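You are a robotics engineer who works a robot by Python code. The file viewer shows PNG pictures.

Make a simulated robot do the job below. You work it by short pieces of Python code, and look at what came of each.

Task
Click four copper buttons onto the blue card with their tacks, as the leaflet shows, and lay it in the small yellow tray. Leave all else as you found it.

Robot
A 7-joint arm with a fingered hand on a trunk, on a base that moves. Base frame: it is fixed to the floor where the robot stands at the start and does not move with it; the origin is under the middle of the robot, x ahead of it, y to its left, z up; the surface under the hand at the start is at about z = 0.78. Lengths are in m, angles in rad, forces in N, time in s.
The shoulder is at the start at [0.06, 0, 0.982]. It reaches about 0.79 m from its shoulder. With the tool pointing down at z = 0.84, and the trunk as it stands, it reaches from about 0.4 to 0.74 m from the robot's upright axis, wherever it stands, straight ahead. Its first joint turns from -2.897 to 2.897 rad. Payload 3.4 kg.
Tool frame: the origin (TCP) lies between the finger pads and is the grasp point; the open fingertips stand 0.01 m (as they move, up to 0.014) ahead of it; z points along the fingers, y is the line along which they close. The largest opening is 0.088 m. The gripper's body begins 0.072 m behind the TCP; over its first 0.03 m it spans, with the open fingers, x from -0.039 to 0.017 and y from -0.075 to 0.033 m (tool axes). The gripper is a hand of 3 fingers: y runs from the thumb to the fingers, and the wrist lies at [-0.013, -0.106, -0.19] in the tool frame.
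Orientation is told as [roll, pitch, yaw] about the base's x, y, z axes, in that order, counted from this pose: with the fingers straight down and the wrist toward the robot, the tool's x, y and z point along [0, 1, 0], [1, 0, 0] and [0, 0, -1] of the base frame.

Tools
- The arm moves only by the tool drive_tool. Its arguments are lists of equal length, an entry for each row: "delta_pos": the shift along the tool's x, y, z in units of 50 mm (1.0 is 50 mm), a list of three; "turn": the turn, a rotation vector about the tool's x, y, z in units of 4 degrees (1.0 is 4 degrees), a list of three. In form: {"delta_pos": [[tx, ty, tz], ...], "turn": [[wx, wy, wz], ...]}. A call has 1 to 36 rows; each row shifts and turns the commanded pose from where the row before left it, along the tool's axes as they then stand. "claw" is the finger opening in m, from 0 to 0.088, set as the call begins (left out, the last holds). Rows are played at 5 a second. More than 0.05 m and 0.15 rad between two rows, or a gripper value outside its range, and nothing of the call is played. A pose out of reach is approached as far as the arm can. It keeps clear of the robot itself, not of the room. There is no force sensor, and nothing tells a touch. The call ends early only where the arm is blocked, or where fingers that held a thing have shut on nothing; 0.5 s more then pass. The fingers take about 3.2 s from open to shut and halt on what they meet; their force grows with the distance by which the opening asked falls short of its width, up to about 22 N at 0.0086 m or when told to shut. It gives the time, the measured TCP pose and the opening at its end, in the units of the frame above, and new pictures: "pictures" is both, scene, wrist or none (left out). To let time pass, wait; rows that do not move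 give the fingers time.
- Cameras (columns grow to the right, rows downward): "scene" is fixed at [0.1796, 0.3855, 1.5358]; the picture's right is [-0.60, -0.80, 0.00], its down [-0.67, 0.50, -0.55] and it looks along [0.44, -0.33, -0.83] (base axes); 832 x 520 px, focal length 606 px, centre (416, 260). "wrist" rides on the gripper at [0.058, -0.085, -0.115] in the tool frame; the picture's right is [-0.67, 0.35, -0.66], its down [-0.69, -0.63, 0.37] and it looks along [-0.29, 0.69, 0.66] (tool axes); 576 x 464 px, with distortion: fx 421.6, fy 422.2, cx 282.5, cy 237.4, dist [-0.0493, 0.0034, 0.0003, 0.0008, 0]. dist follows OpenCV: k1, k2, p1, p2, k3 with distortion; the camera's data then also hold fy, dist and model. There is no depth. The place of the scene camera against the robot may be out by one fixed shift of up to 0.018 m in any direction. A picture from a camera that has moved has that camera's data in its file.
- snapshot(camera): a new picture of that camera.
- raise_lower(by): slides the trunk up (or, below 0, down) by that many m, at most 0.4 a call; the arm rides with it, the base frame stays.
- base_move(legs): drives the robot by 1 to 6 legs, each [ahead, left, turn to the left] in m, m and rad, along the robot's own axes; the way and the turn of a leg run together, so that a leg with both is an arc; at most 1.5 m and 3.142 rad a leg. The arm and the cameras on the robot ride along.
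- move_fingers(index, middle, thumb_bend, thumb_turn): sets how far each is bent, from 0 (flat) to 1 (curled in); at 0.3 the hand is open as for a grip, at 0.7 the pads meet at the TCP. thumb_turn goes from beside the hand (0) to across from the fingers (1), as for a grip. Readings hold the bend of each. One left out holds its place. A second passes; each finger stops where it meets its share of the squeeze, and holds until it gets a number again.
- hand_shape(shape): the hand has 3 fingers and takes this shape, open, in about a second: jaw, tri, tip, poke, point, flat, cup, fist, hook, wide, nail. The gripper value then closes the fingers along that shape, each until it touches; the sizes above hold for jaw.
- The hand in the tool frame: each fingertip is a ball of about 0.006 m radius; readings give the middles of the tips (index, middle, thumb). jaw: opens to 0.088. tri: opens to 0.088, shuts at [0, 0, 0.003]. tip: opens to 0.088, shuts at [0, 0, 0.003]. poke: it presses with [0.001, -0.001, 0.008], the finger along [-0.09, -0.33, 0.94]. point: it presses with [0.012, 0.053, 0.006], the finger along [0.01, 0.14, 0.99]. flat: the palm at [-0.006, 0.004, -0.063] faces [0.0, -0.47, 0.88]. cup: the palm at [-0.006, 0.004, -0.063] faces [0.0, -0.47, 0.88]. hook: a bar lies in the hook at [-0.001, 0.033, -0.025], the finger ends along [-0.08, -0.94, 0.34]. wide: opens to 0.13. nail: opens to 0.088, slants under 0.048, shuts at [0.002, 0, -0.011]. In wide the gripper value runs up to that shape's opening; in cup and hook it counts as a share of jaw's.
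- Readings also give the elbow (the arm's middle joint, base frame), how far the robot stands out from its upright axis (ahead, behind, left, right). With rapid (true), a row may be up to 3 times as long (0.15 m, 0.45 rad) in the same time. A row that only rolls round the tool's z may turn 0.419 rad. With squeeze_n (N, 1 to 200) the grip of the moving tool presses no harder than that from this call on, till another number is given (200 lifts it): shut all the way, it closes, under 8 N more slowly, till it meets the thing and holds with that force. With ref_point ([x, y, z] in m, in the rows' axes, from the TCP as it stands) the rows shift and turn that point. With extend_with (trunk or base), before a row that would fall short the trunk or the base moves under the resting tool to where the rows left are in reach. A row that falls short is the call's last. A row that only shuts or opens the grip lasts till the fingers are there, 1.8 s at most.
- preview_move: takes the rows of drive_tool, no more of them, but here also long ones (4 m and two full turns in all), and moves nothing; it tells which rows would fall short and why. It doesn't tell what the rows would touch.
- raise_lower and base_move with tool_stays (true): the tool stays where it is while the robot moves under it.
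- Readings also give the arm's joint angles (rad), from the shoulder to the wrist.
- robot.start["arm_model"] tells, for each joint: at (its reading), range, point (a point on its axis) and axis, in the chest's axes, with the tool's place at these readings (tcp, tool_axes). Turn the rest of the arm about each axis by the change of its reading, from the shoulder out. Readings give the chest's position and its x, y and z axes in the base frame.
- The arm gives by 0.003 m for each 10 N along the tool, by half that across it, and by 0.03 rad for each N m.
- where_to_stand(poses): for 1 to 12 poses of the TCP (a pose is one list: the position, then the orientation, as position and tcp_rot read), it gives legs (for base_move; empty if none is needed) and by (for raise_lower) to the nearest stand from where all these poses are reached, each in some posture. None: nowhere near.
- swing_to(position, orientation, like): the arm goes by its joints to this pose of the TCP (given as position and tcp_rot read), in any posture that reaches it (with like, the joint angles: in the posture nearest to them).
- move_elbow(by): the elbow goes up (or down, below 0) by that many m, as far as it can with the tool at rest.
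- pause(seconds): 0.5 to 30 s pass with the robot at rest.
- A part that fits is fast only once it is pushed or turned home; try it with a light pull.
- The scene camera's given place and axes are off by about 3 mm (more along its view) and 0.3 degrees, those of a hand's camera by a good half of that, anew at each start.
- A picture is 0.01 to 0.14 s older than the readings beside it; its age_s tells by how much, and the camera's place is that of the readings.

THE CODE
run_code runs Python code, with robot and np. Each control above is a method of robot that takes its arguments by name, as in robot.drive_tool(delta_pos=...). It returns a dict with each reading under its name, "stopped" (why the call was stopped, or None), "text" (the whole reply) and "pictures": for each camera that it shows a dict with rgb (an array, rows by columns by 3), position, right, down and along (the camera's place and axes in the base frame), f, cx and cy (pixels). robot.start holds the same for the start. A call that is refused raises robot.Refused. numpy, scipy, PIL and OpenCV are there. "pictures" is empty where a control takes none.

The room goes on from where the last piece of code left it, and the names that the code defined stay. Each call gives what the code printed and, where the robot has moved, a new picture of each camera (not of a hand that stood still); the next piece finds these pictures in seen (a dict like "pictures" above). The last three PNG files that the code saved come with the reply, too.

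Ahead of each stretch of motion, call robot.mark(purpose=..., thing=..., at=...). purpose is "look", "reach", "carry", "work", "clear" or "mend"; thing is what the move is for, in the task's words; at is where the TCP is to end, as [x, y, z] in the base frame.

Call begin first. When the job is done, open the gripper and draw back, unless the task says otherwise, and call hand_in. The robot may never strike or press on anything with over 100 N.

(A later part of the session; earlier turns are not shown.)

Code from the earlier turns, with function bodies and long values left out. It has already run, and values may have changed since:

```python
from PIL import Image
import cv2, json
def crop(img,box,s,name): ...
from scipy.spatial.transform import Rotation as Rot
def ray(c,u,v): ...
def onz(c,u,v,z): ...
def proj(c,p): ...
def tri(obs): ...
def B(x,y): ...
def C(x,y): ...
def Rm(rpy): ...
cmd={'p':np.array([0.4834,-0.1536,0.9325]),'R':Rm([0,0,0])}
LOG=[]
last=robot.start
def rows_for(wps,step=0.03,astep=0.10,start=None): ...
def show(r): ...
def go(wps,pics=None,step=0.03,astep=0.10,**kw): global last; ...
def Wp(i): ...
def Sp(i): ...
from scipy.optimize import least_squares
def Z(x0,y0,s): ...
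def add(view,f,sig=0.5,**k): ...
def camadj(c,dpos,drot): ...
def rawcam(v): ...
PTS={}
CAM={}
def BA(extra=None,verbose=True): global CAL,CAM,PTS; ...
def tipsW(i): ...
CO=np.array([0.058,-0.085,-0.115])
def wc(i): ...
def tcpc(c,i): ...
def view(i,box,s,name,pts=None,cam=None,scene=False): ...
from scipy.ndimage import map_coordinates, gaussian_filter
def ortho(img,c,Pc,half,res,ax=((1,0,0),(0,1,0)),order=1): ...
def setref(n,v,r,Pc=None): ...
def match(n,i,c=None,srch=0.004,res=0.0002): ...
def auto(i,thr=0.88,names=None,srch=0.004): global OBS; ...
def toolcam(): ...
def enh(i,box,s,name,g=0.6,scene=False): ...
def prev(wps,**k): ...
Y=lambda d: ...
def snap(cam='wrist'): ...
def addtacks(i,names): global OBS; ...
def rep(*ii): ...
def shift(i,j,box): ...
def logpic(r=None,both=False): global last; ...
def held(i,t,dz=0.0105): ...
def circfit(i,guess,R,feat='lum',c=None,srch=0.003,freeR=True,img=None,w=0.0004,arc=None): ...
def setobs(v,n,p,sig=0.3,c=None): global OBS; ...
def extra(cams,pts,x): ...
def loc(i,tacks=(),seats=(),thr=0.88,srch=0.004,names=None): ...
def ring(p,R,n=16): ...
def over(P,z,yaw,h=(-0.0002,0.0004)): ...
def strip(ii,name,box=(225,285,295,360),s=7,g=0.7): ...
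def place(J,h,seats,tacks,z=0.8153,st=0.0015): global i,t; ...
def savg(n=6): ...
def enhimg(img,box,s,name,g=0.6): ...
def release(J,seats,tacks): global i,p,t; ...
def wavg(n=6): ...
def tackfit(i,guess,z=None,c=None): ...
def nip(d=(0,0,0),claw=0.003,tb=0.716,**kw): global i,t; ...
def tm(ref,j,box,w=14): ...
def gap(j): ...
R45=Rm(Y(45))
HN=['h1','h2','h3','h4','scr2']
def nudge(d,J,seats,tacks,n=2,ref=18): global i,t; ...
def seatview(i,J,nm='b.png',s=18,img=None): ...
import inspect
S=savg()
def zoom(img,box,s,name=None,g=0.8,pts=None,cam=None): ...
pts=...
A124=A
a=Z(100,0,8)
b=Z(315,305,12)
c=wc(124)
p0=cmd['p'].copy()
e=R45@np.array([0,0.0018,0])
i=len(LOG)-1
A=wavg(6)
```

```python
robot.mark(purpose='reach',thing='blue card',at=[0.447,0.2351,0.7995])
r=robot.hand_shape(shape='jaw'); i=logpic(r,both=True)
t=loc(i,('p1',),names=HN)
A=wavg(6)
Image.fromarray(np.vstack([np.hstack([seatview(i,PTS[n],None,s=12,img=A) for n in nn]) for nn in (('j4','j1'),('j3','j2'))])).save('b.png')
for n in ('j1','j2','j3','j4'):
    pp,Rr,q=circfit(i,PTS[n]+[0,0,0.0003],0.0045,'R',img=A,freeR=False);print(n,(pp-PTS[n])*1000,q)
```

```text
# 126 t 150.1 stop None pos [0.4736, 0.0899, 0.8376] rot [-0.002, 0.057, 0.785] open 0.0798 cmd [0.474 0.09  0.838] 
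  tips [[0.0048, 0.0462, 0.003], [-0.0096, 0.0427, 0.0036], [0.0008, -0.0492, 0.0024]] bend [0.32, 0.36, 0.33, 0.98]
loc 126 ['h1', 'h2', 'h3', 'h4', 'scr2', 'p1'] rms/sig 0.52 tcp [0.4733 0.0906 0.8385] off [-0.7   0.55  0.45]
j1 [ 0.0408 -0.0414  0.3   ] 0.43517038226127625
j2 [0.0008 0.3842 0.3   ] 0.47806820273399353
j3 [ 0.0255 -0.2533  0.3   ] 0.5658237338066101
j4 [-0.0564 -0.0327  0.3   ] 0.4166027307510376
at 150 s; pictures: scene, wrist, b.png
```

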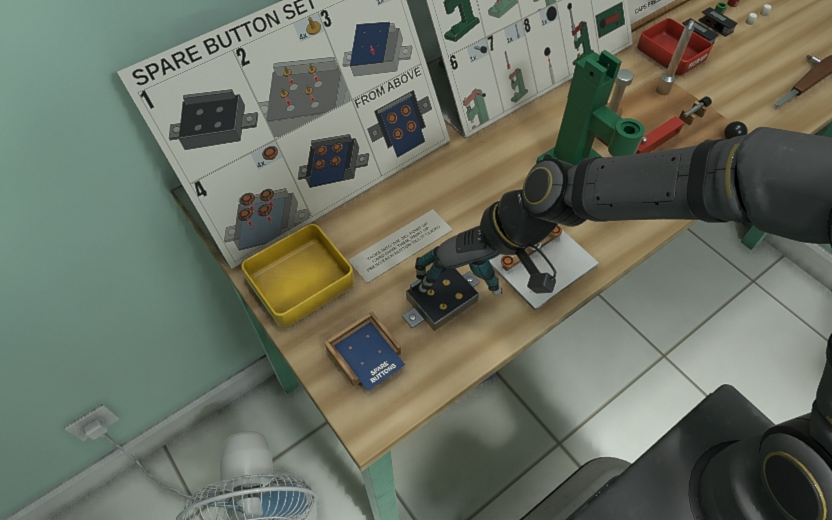

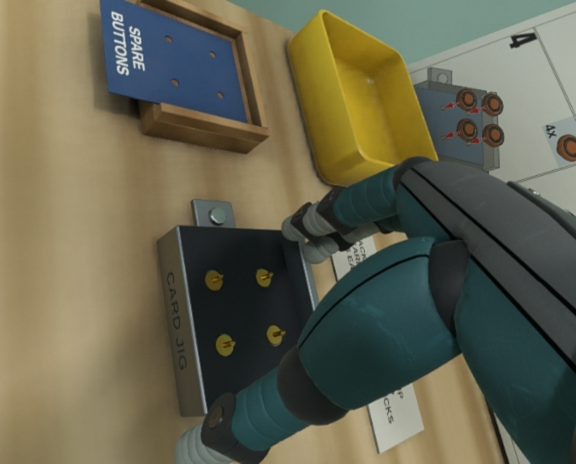

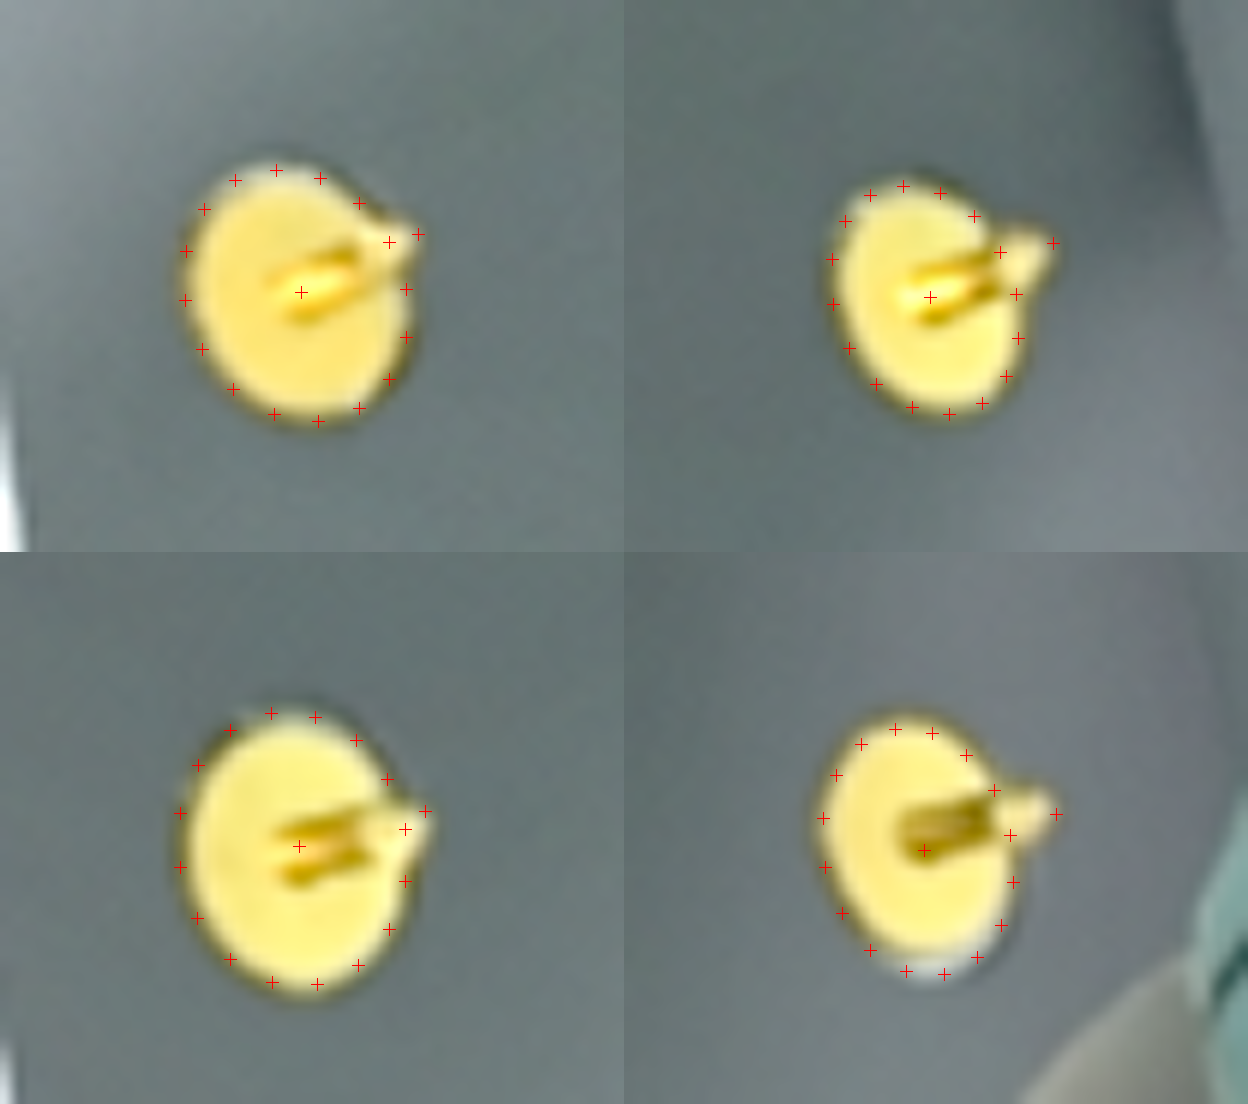

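```python
for k in '1234':
    pp,Rr,q=circfit(126,PTS['j'+k]+[0,0,0.0003],0.0045,'R',img=A,freeR=False);PTS['p'+k]=pp
A126=A;R90=Rm(Y(90))
go([([0.447,0.215,0.832],Y(86)),([0.4445,0.2345,0.820],R90),([0.4445,0.2355,0.807],R90),([0.4445,0.2355,0.8018],R90)],claw=0.070,pics='both',step=0.022);i=len(LOG)-1
t=loc(i,names=['h1','h2','h3','h4','ct'],thr=0.8)
print(last['joint angles'] if 'joint angles' in last else last['text'])
S=savg();zoom(S,(315,290,445,410),9,'b.png')
Image.fromarray(Wp(i)['rgb']).resize((1152,928)).save('a.png')
```

```text
# 127 t 153.0 stop None pos [0.445, 0.2353, 0.8009] rot [0.003, 0.004, 1.567] open 0.0684 cmd [0.4445 0.2355 0.8018] 
  tips [[0.0049, 0.0406, 0.0021], [-0.0095, 0.0412, 0.0032], [-0.0001, -0.0403, 0.0032]] bend [0.39, 0.38, 0.39, 0.99]
loc 127 ['ct'] rms/sig 0.12 tcp [0.4448 0.2347 0.8035] off [ 0.28 -0.8   1.7 ]
[0.124, 0.644, 0.536, 1.761, 0.497, 0.67, -1.648]
at 153 s; pictures: scene, wrist, b.png, a.png
```

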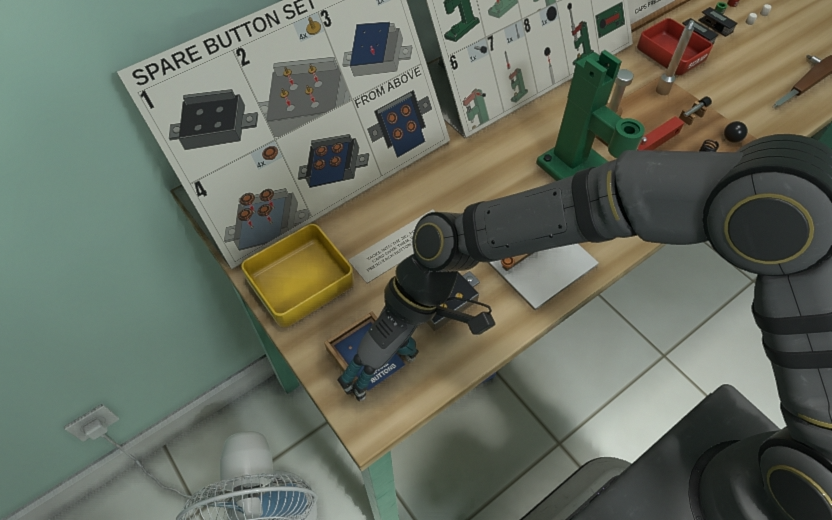

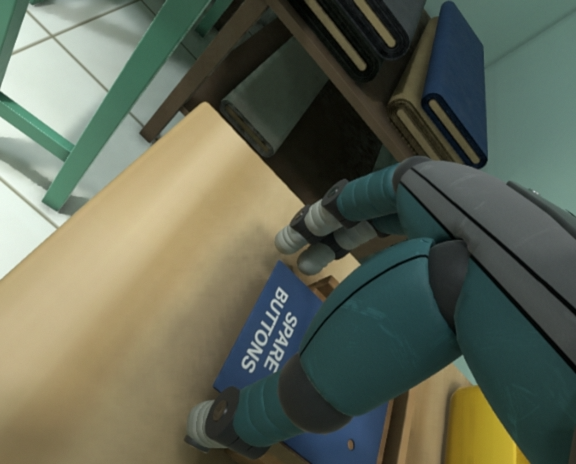

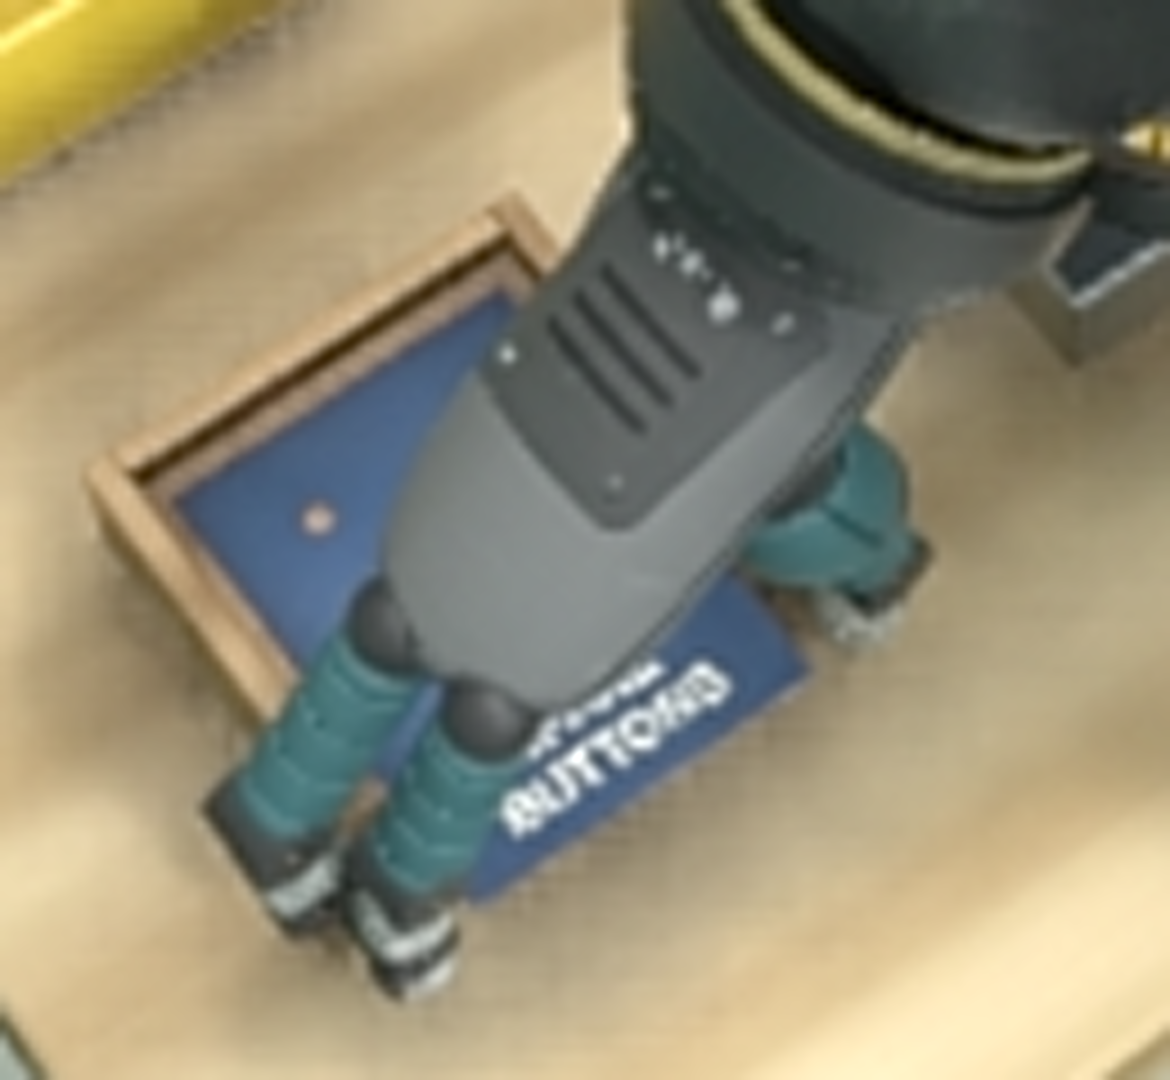

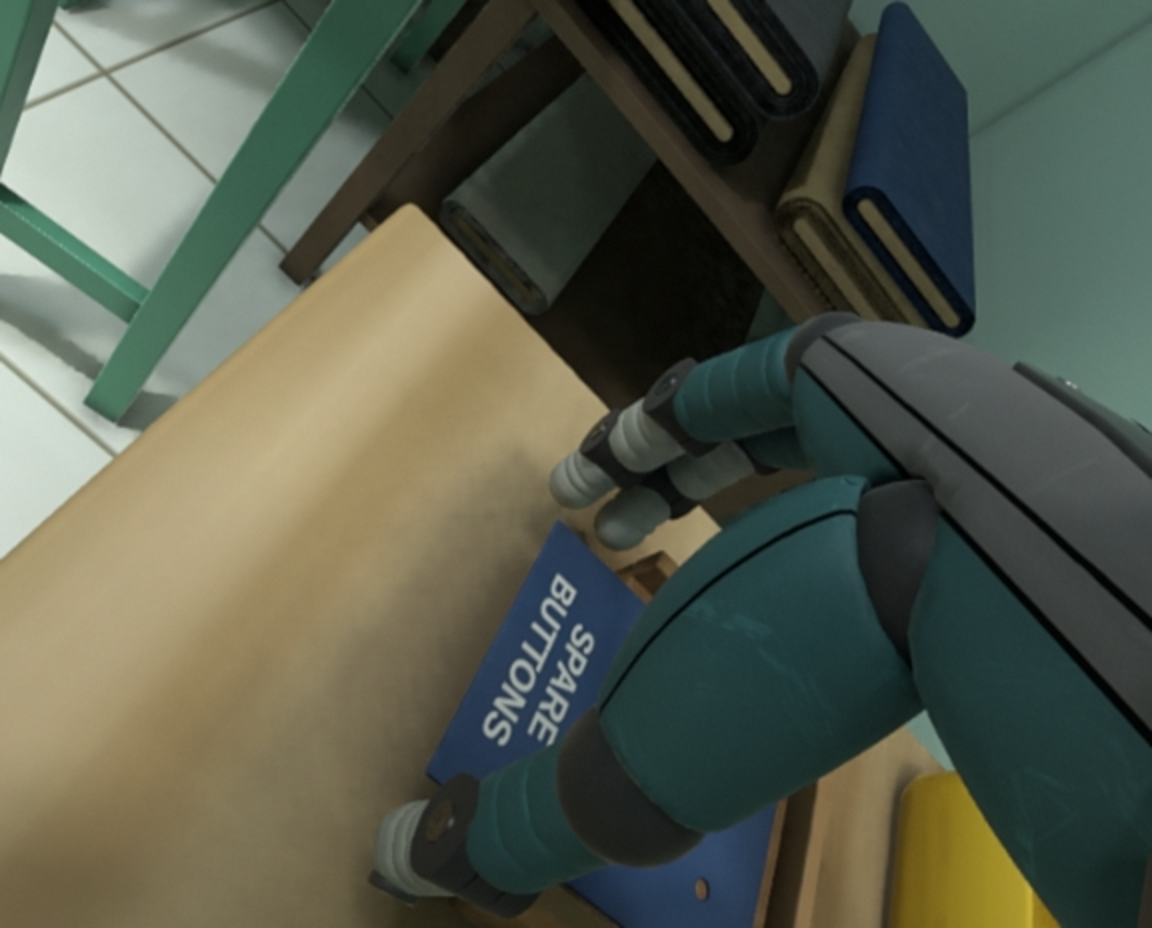

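```python
A=wavg(8);A127=A;c=wc(127)
K=dict(k3=np.array([0.4412,0.2051,0.799]),k4=np.array([0.4411,0.2651,0.799]))
Rt=Rm(LOG[127]['r']['tcp_rot']);tips=[t+Rt@np.array(f) for f in LOG[127]['r']['fingertips']]
pts=list(K.values())+[PTS['h2']]+tips+[[0.4628,0.2751,0.806],[0.4628,0.2701,0.806]]
zoom(A,(262,205,352,305),10,'a.png',pts=pts,cam=c);zoom(A,(175,370,405,464),7,'b.png',pts=pts,cam=c);print(tips)
```

```text
[array([0.44  , 0.2753, 0.8013]), array([0.4544, 0.2759, 0.8001]), array([0.4447, 0.1944, 0.8005])]
at 153 s; pictures: a.png, b.png
```

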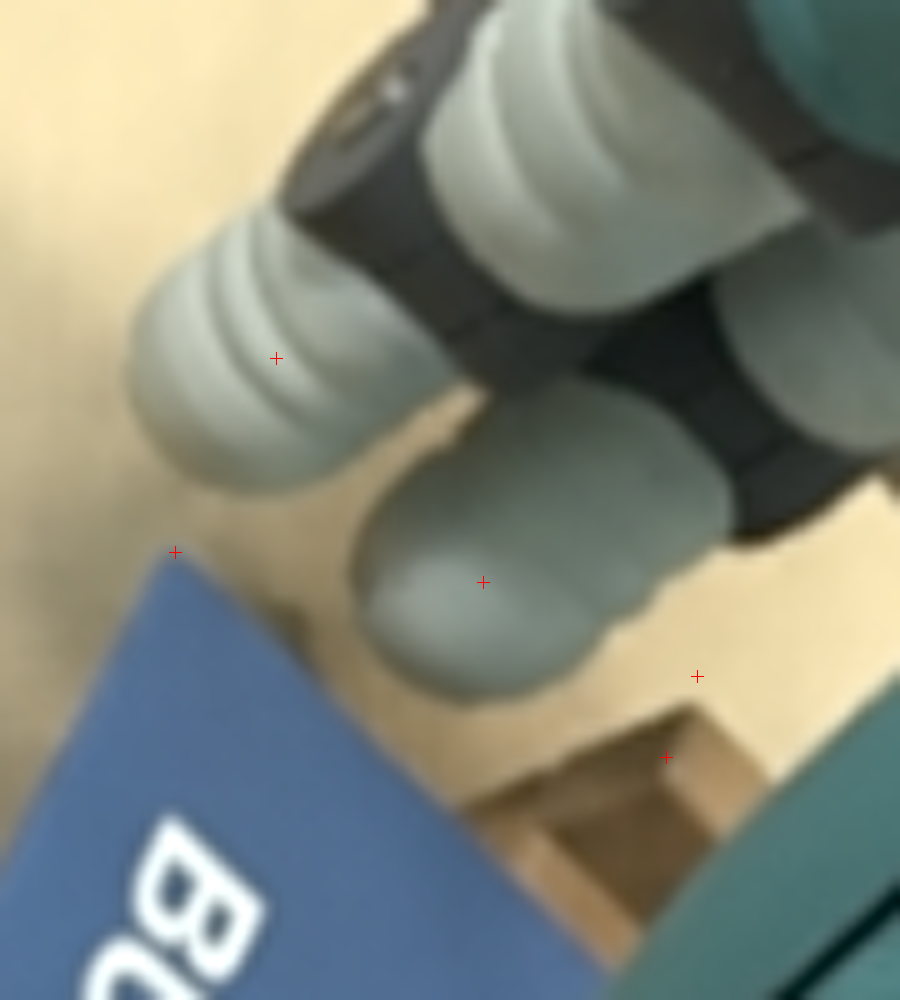

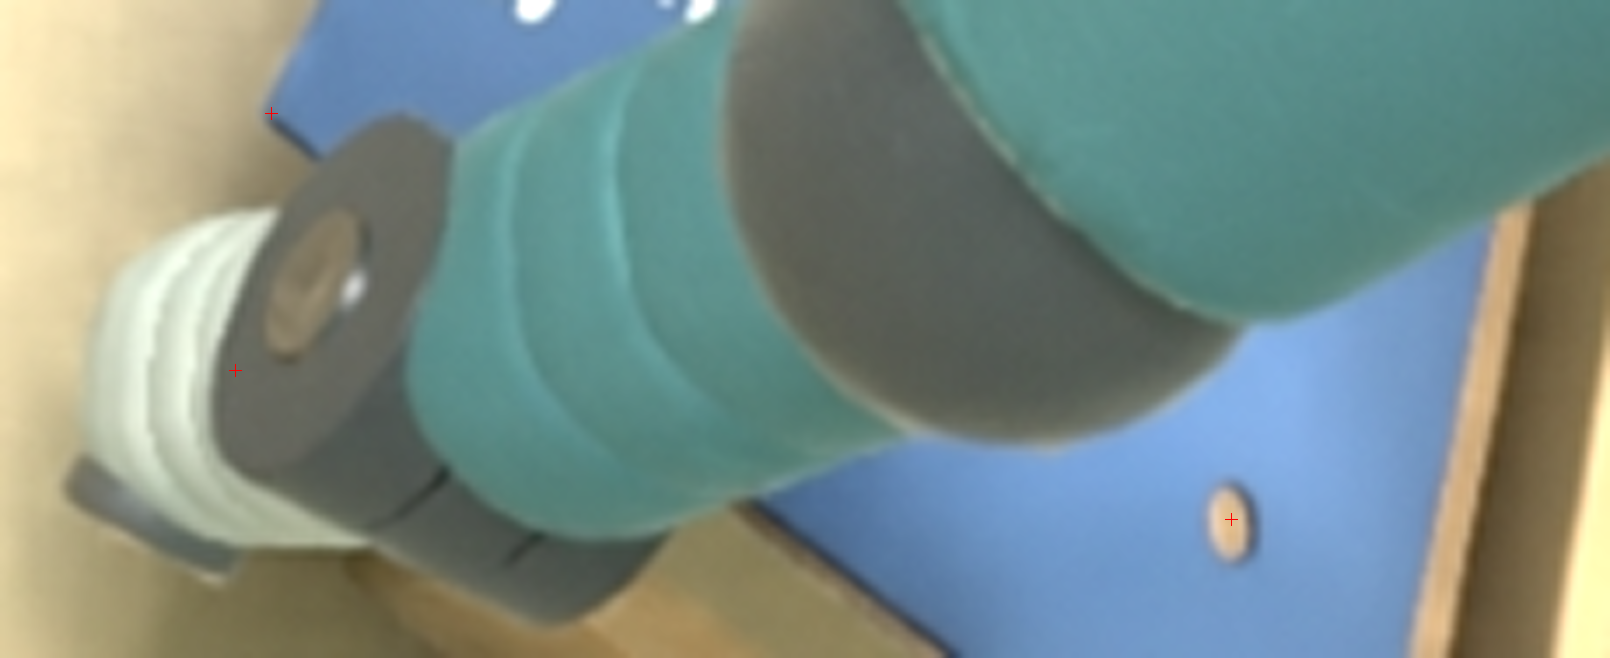

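```python
a=Z(262,205,10);b=Z(175,370,7)
print(onz(c,*a(172,538),0.799),onz(c,*b(260,112),0.799),onz(c,*b(1230,522),0.799))
q=cmd['p']+[0.0025,0,-0.001]
go([(q,),(q,)],pics='wrist');i=len(LOG)-1
t=loc(i,names=['ct'],thr=0.8);c=wc(i)
A=wavg(6)
Rt=Rm(LOG[i]['r']['tcp_rot']);tips=[t+Rt@np.array(f) for f in LOG[i]['r']['fingertips']]
pts=list(K.values())+[PTS['h2']]+tips+[[0.4628,0.2751,0.806],[0.4628,0.2701,0.806]]
zoom(A,(262,205,352,305),10,'a.png',pts=pts,cam=c);print(tips);A128=A
```

```text
[0.4407 0.2655 0.799 ] [0.4407 0.2048 0.799 ] [0.505 0.221 0.799]
# 128 t 153.9 stop None pos [0.448, 0.2339, 0.7988] rot [0.003, 0.004, 1.567] open 0.0684 cmd [0.447  0.2355 0.8008] 
  tips [[0.0049, 0.0406, 0.0021], [-0.0095, 0.0412, 0.0032], [-0.0001, -0.0403, 0.0032]] bend [0.39, 0.38, 0.39, 0.99]
loc 128 ['ct'] rms/sig 0.19 tcp [0.4477 0.2356 0.8005] off [ 0.66  0.1  -0.33]
[array([0.4429, 0.2762, 0.7982]), array([0.4573, 0.2767, 0.7971]), array([0.4476, 0.1953, 0.7974])]
at 154 s; pictures: scene, wrist, a.png
```

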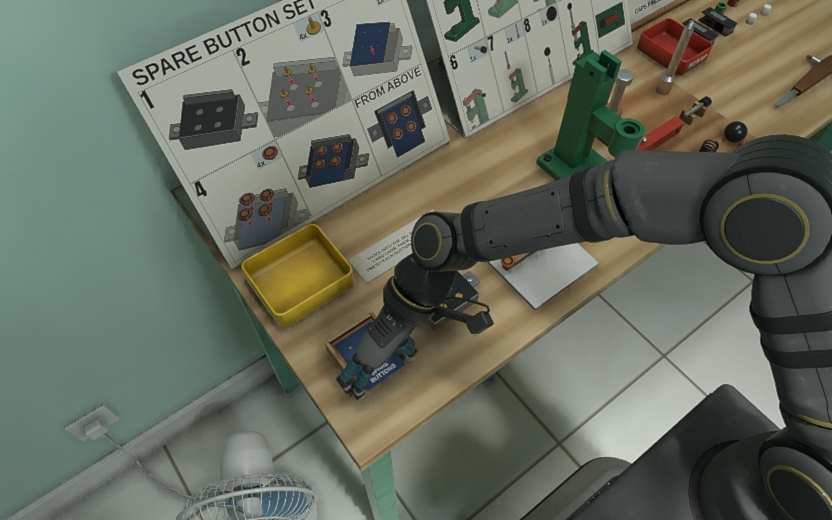

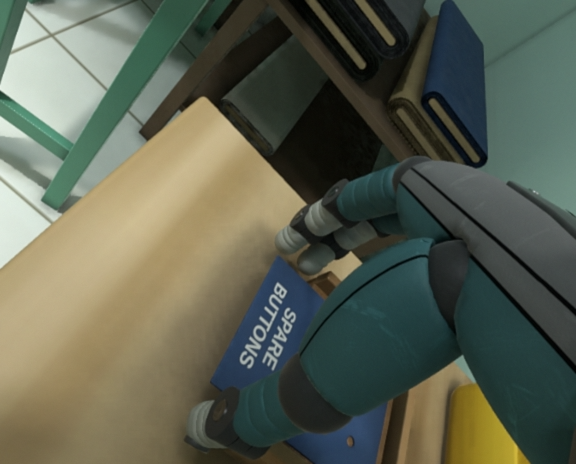

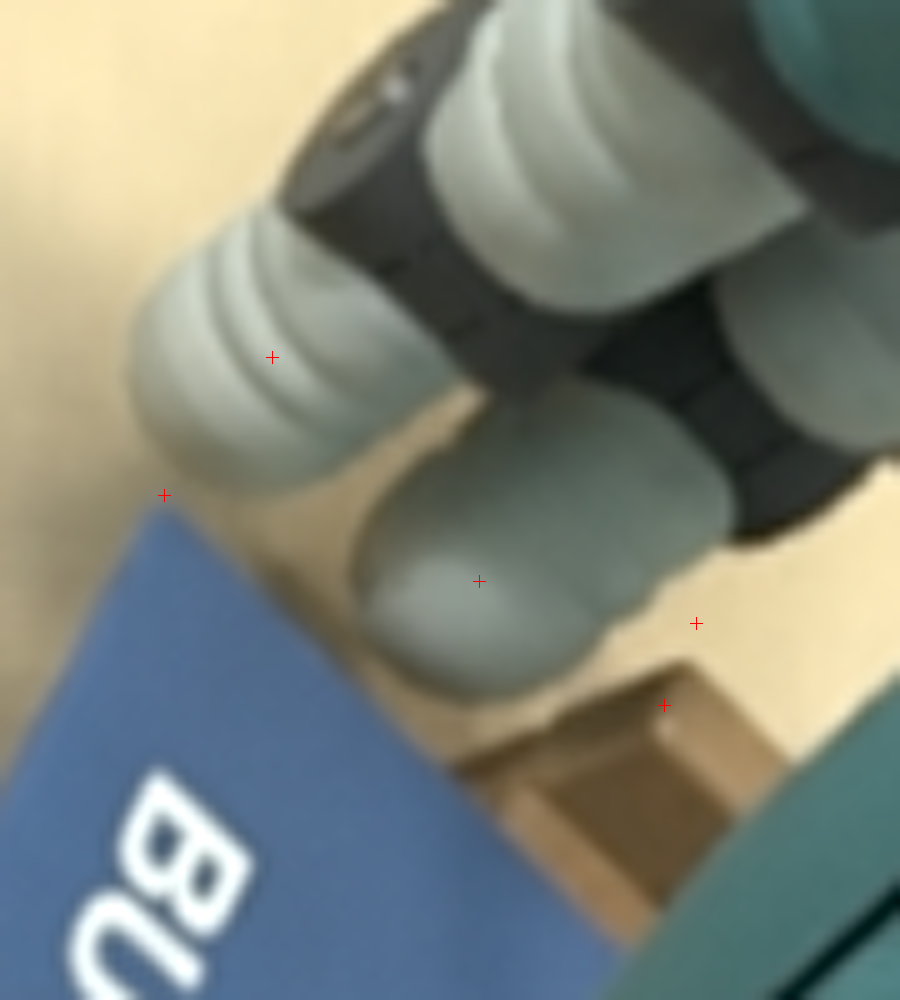

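```python
C0=np.mean([PTS[h] for h in ('h1','h2','h3','h4')],0);print(C0,[np.round((PTS[h]-C0)*1000,2) for h in ('h1','h2','h3','h4')])
HO={h:(PTS[h]-C0)*[1,1,0] for h in ('h1','h2','h3','h4')}
def cardcam(c,pose):   # camera expressed in the card frame
    Rc=Rot.from_rotvec(pose[3:]).as_matrix();d=dict(c);d['position']=Rc.T@(np.array(c['position'])-pose[:3])
    for k in('right','down','along'): d[k]=Rc.T@np.array(c[k])
    return d
P0=np.r_[C0,0,0,0]
o1=ortho(A126,cardcam(wc(126),P0),[-0.01,0,0],0.05,0.0002);o2=ortho(A127,cardcam(wc(127),P0),[-0.01,0,0],0.05,0.0002);o3=ortho(A128,cardcam(wc(128),P0),[-0.01,0,0],0.05,0.0002)
im=np.nan_to_num(np.hstack([o1,o2,o3])).clip(0,255).astype(np.uint8).copy()
for k in range(3): cv2.rectangle(im,(501*k+100,50),(501*k+400,450),(255,0,0),1)
Image.fromarray(im).save('a.png')
```

```text
[0.491  0.2351 0.799 ] [array([13.92, 14.07, -0.01]), array([ 14.07, -13.94,  -0.04]), array([-13.92, -14.07,  -0.04]), array([-14.07,  13.94,   0.09])]
at 154 s; pictures: a.png
```

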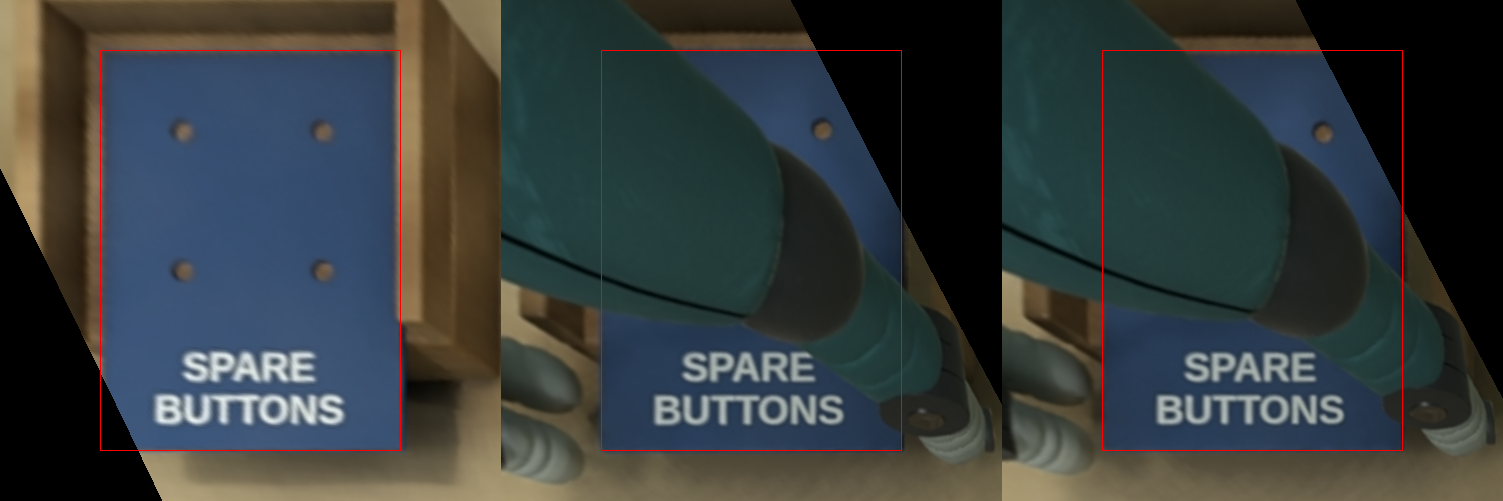

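```python
def patchoff(imgR,cR,img,c,P,r,srch=0.002,res=0.0001):
    T=ortho(imgR,cR,P,r,res);I=ortho(img,c,P,r+srch,res)
    if np.isnan(T).any() or np.isnan(I).mean()>0.1: return None,0
    T=cv2.GaussianBlur(T.mean(2),(0,0),2);I=cv2.GaussianBlur(np.nan_to_num(I,nan=60).mean(2),(0,0),2)
    M=cv2.matchTemplate(I,T,cv2.TM_CCOEFF_NORMED);a,b=np.unravel_index(M.argmax(),M.shape)
    if a in(0,M.shape[0]-1) or b in(0,M.shape[1]-1): return None,0
    sub=lambda l,c_,r_:0.5*(l-r_)/(l-2*c_+r_)
    return np.array([-(a+sub(*M[a-1:a+2,b])-M.shape[0]//2)*res,-(b+sub(*M[a,b-1:b+2])-M.shape[1]//2)*res,0]),M.max()
def edgeoff(img,c,P,n,srch=0.0018,w=0.0015):
    n=np.array(n,float);tt=np.cross([0,0,1],n);s=np.arange(-srch,srch,0.00005)
    G=np.array(P)+s[:,None,None]*n+np.linspace(-w,w,9)[None,:,None]*tt;uv=proj(c,G)
    v=np.stack([map_coordinates(np.asarray(img,float)[...,k],[uv[...,1],uv[...,0]],order=3,mode='nearest') for k in range(3)],-1).mean(1)
    from scipy.ndimage import gaussian_filter1d
    g=np.linalg.norm(gaussian_filter1d(v,4,axis=0,order=1),axis=1);k=g.argmax();return s[k],g[k]
TXT=[[-0.042,0.014,0],[-0.042,0.0,0],[-0.042,-0.014,0],[-0.034,0.009,0],[-0.034,-0.003,0]]
EDG=[([-0.05,y,0],[-1,0,0]) for y in(0.022,0.01,-0.002,-0.014)]+[([0.03,y,0],[1,0,0]) for y in(0.008,-0.004)]
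def cardfit(img,c,pose,ref,srot=0.002,its=2,holes=('h2',),edges=EDG,txt=TXT,verb=True,srch=0.003):
    p=np.array(pose,float)
    for it in range(its):
        cc=cardcam(c,p);ob=[];eb=[]
        for P in txt:
            d,q=patchoff(*ref,img,cc,np.array(P),0.0045,srch=srch)
            if q>0.8: ob.append((np.array(P),proj(cc,P+d),0.15))
        for h in holes:
            pp,_,q=circfit(0,HO[h],0.0017,'red',c=cc,img=img,freeR=False,srch=srch,w=0.0006)
            if q>0.15: ob.append((HO[h],proj(cc,pp),0.3))
        for P,n in edges:
            s,g=edgeoff(img,cc,P,n)
            eb.append((np.array(P),np.array(n),proj(cc,np.array(P)+s*np.array(n))))
        def f(x):
            k=cardcam(c,x);r=[(proj(k,o[0])-o[1])/o[2] for o in ob]+[[(onz(k,*e[2],0)-e[0])@e[1]/0.00025] for e in eb]
            return np.concatenate(r+[(x[3:]-pose[3:])/srot,(x[:3]-pose[:3])/0.01])
        s=least_squares(f,p,x_scale=0.001,loss='soft_l1');p=s.x
    if verb: print('cardfit n',len(ob),'res',np.round(s.fun[:-6],1),'sd',np.round(np.sqrt(np.diag(np.linalg.inv(s.jac.T@s.jac)))*1000,2))
    return p
ref126=(A126,cardcam(wc(126),P0))
for k,im_ in ((127,A127),(128,A128)):
    CAM.pop(k,None);c=wc(k);p=cardfit(im_,c,P0,ref126);cc=cardcam(c,p);cc['position']=cc['position']+C0;CAM[k]=cc
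    Rt=Rot.from_rotvec(p[3:]).as_matrix().T@Rm(LOG[k]['r']['tcp_rot']);t=cc['position']-Rt@(CO+CAL[6:9])
    print(k,(p-P0)*1000,'tcp',t,'tips',[t+Rt@np.array(f) for f in LOG[k]['r']['fingertips']])
```

```text
cardfit n 6 res [ 0.4  0.3 -0.2  0.1 -0.8 -0.3  0.   0.1 -0.8 -0.2  1.9 -1.   0.7  0.9  0.7  0.7 -0.6 -0.2] sd [0.17 0.22 0.24 1.92 3.09 1.54]
127 [-0.3764 -1.0573  1.1192 -0.3567  4.8361 -0.2761] tcp [0.4455 0.2354 0.8021] tips [array([0.4408, 0.276 , 0.7999]), array([0.4552, 0.2765, 0.7988]), array([0.4455, 0.1951, 0.7991])]
cardfit n 6 res [ 0.2  0.3 -0.2  0.  -0.7 -0.3 -0.   0.1 -0.5 -0.1  2.4 -0.9  0.8  0.8  0.8  0.6 -0.5 -0.1] sd [0.16 0.21 0.23 1.87 2.97 1.54]
128 [ 0.6418 -0.5813 -0.3252 -0.1975  4.3147 -0.4535] tcp [0.4476 0.2354 0.8005] tips [array([0.4429, 0.276 , 0.7983]), array([0.4573, 0.2765, 0.7972]), array([0.4476, 0.1951, 0.7975])]
at 154 s; pictures: none, as the robot has not moved
```

```python
ref127=(A127,cardcam(wc(127),P0))
q=cmd['p']+[-0.0002,0,0.0006]
go([(q,)]*3,claw=0.055,squeeze_n=5,pics='both');i=len(LOG)-1
A=wavg(3);S=savg(3) if 'n' in inspect.signature(savg).parameters else savg()
zoom(A,(180,195,420,464),4,'a.png');zoom(S,(315,290,445,410),9,'b.png',pts=[PTS['h1']]+[C0+[x,y,0] for x in(-0.05,0.03) for y in(-0.03,0.03)],cam=CAM['S']);
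```

```text
# 129 t 155.5 stop None pos [0.4468, 0.2349, 0.7994] rot [0.003, 0.004, 1.567] open 0.0556 cmd [0.4468 0.2355 0.8014] 
  tips [[0.0048, 0.0335, 0.0033], [-0.0085, 0.0336, 0.0034], [0.0007, -0.0357, 0.0018]] bend [0.45, 0.44, 0.45, 0.99]
at 155 s; pictures: scene, wrist, a.png, b.png
```

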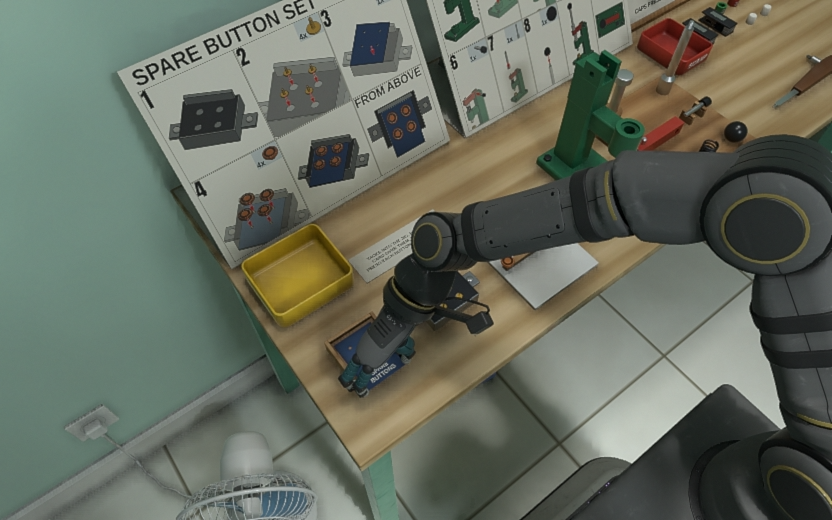

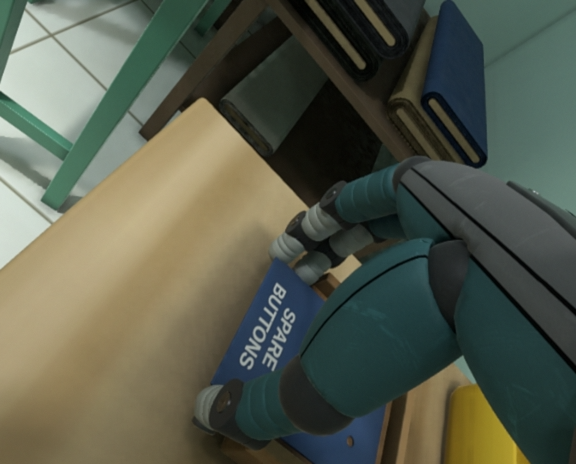

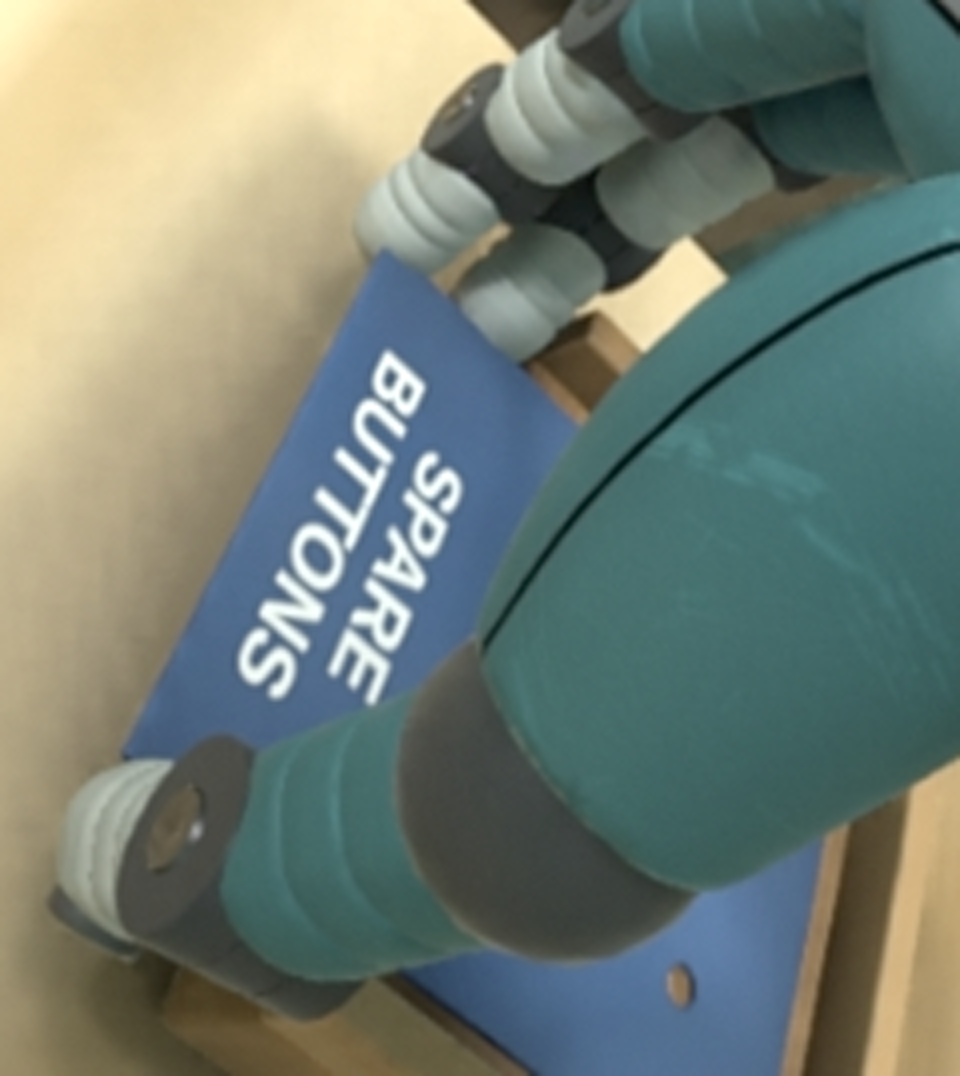

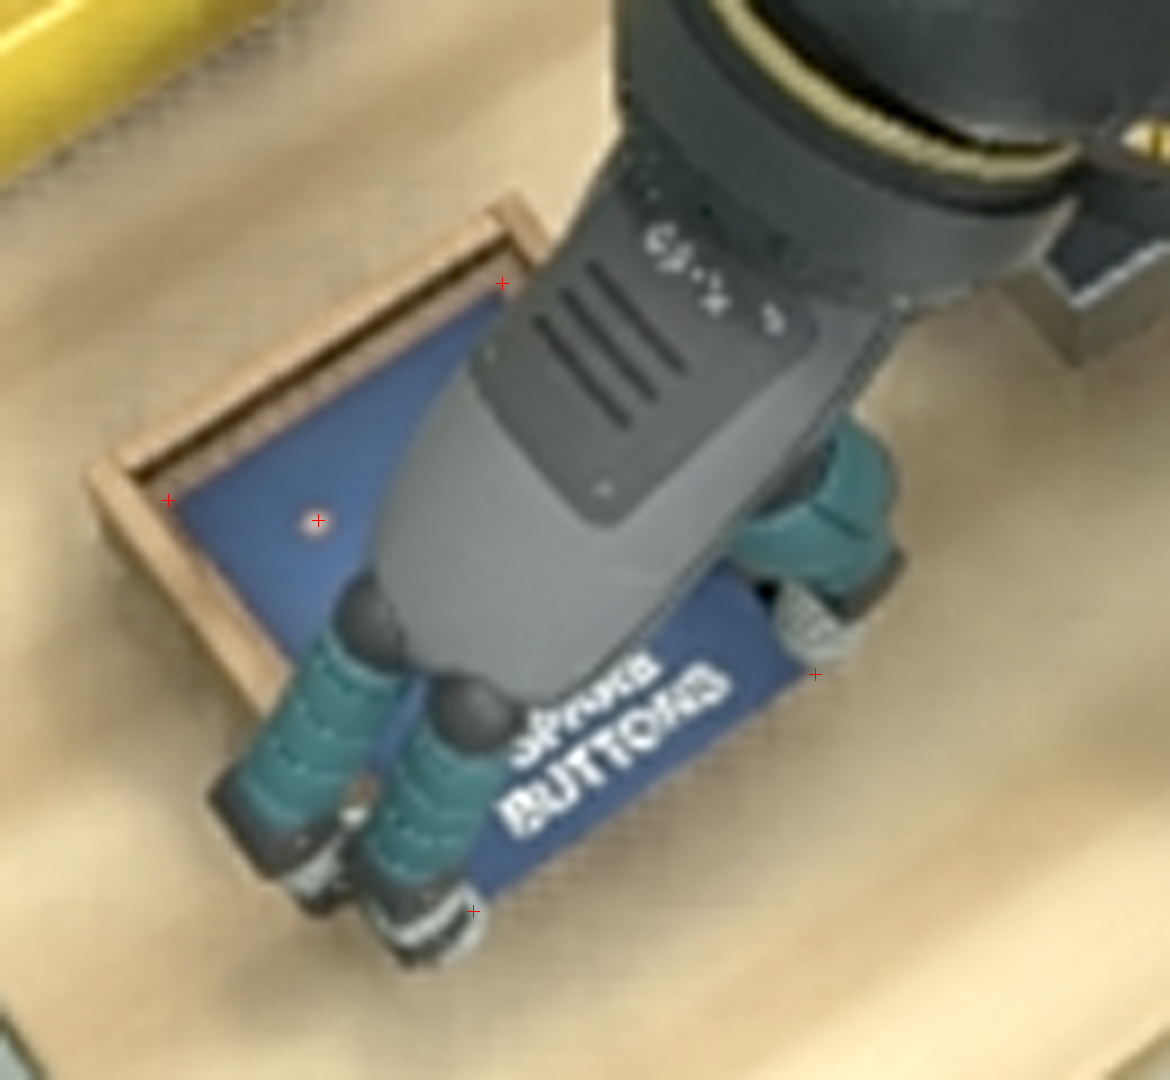

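```python
A129=A
J0=np.mean([PTS['p'+k] for k in '1234'],0);print(J0)
robot.mark(purpose='carry',thing='blue card',at=[0.447,0.1,0.808])
p0=cmd['p'].copy();PG=p0.copy()
go([(p0+[0,0,0.003],),(p0+[0,0,0.009],),(p0+[0,0,0.016],),(p0+[0,-0.002,0.021],)],pics='both');i=len(LOG)-1
def inhand(k,img,srot=0.03):
    c=wc(k);t=tcpc(c,k);Rt=Rm(LOG[k]['r']['tcp_rot']);g=np.r_[t+Rt@IH[:3],Rot.from_matrix(Rt@Rot.from_rotvec(IH[3:]).as_matrix()).as_rotvec()]
    p=cardfit(img,c,g,ref127,srot=srot,its=2);print(k,'card-tcp',np.round((p[:3]-t)*1000,2),'rot deg',np.round(np.degrees(p[3:]),2));return p
Rt=Rm(LOG[128]['r']['tcp_rot']);IH=np.r_[Rt.T@(C0-tcpc(wc(128),128)),Rot.from_matrix(Rt.T).as_rotvec()]
inhand(128,A128);inhand(129,A129);p=inhand(i,Wp(i)['rgb'])
zoom(Wp(i)['rgb'],(180,195,420,464),4,'a.png');
```

```text
[0.4914 0.0999 0.8042]
# 130 t 156.9 stop None pos [0.4466, 0.2315, 0.8219] rot [0.003, 0.004, 1.567] open 0.0554 cmd [0.4468 0.2335 0.8224] 
  tips [[0.0053, 0.0333, 0.0027], [-0.0085, 0.0336, 0.0034], [0.0007, -0.0357, 0.0018]] bend [0.45, 0.44, 0.45, 0.99]
cardfit n 6 res [ 0.  -0.2 -0.1 -0.4 -0.3 -0.1 -0.1  0.1 -0.2  0.3  1.3 -0.   1.   0.8  0.6  0.6  0.3  0.5] sd [0.15 0.19 0.22 4.33 3.05 2.03]
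128 card-tcp [43.77 -0.34 -1.22] rot deg [ 0.02  0.18 -0.06]
cardfit n 6 res [-0.6  0.3 -0.6  0.1 -1.7 -0.1  2.3 -0.2  2.2 -0.2 13.8  0.2  0.5  0.2  0.2  0.1  2.3  1.3] sd [0.16 0.2  0.32 7.17 5.96 2.22]
129 card-tcp [43.28 -0.71 -0.32] rot deg [-0.36 -1.22  0.28]
cardfit n 5 res [-1.   0.6  0.6  0.7 -1.7 -0.3 11.  -0.4 11.6 -0.  -0.9 -0.9 -1.2 -1.4  2.4 -0.1] sd [ 0.38  0.6   0.51 10.39  6.3   4.14]
130 card-tcp [42.84 -2.44  1.  ] rot deg [-1.   -0.75 -0.38]
at 157 s; pictures: scene, wrist, a.png
```

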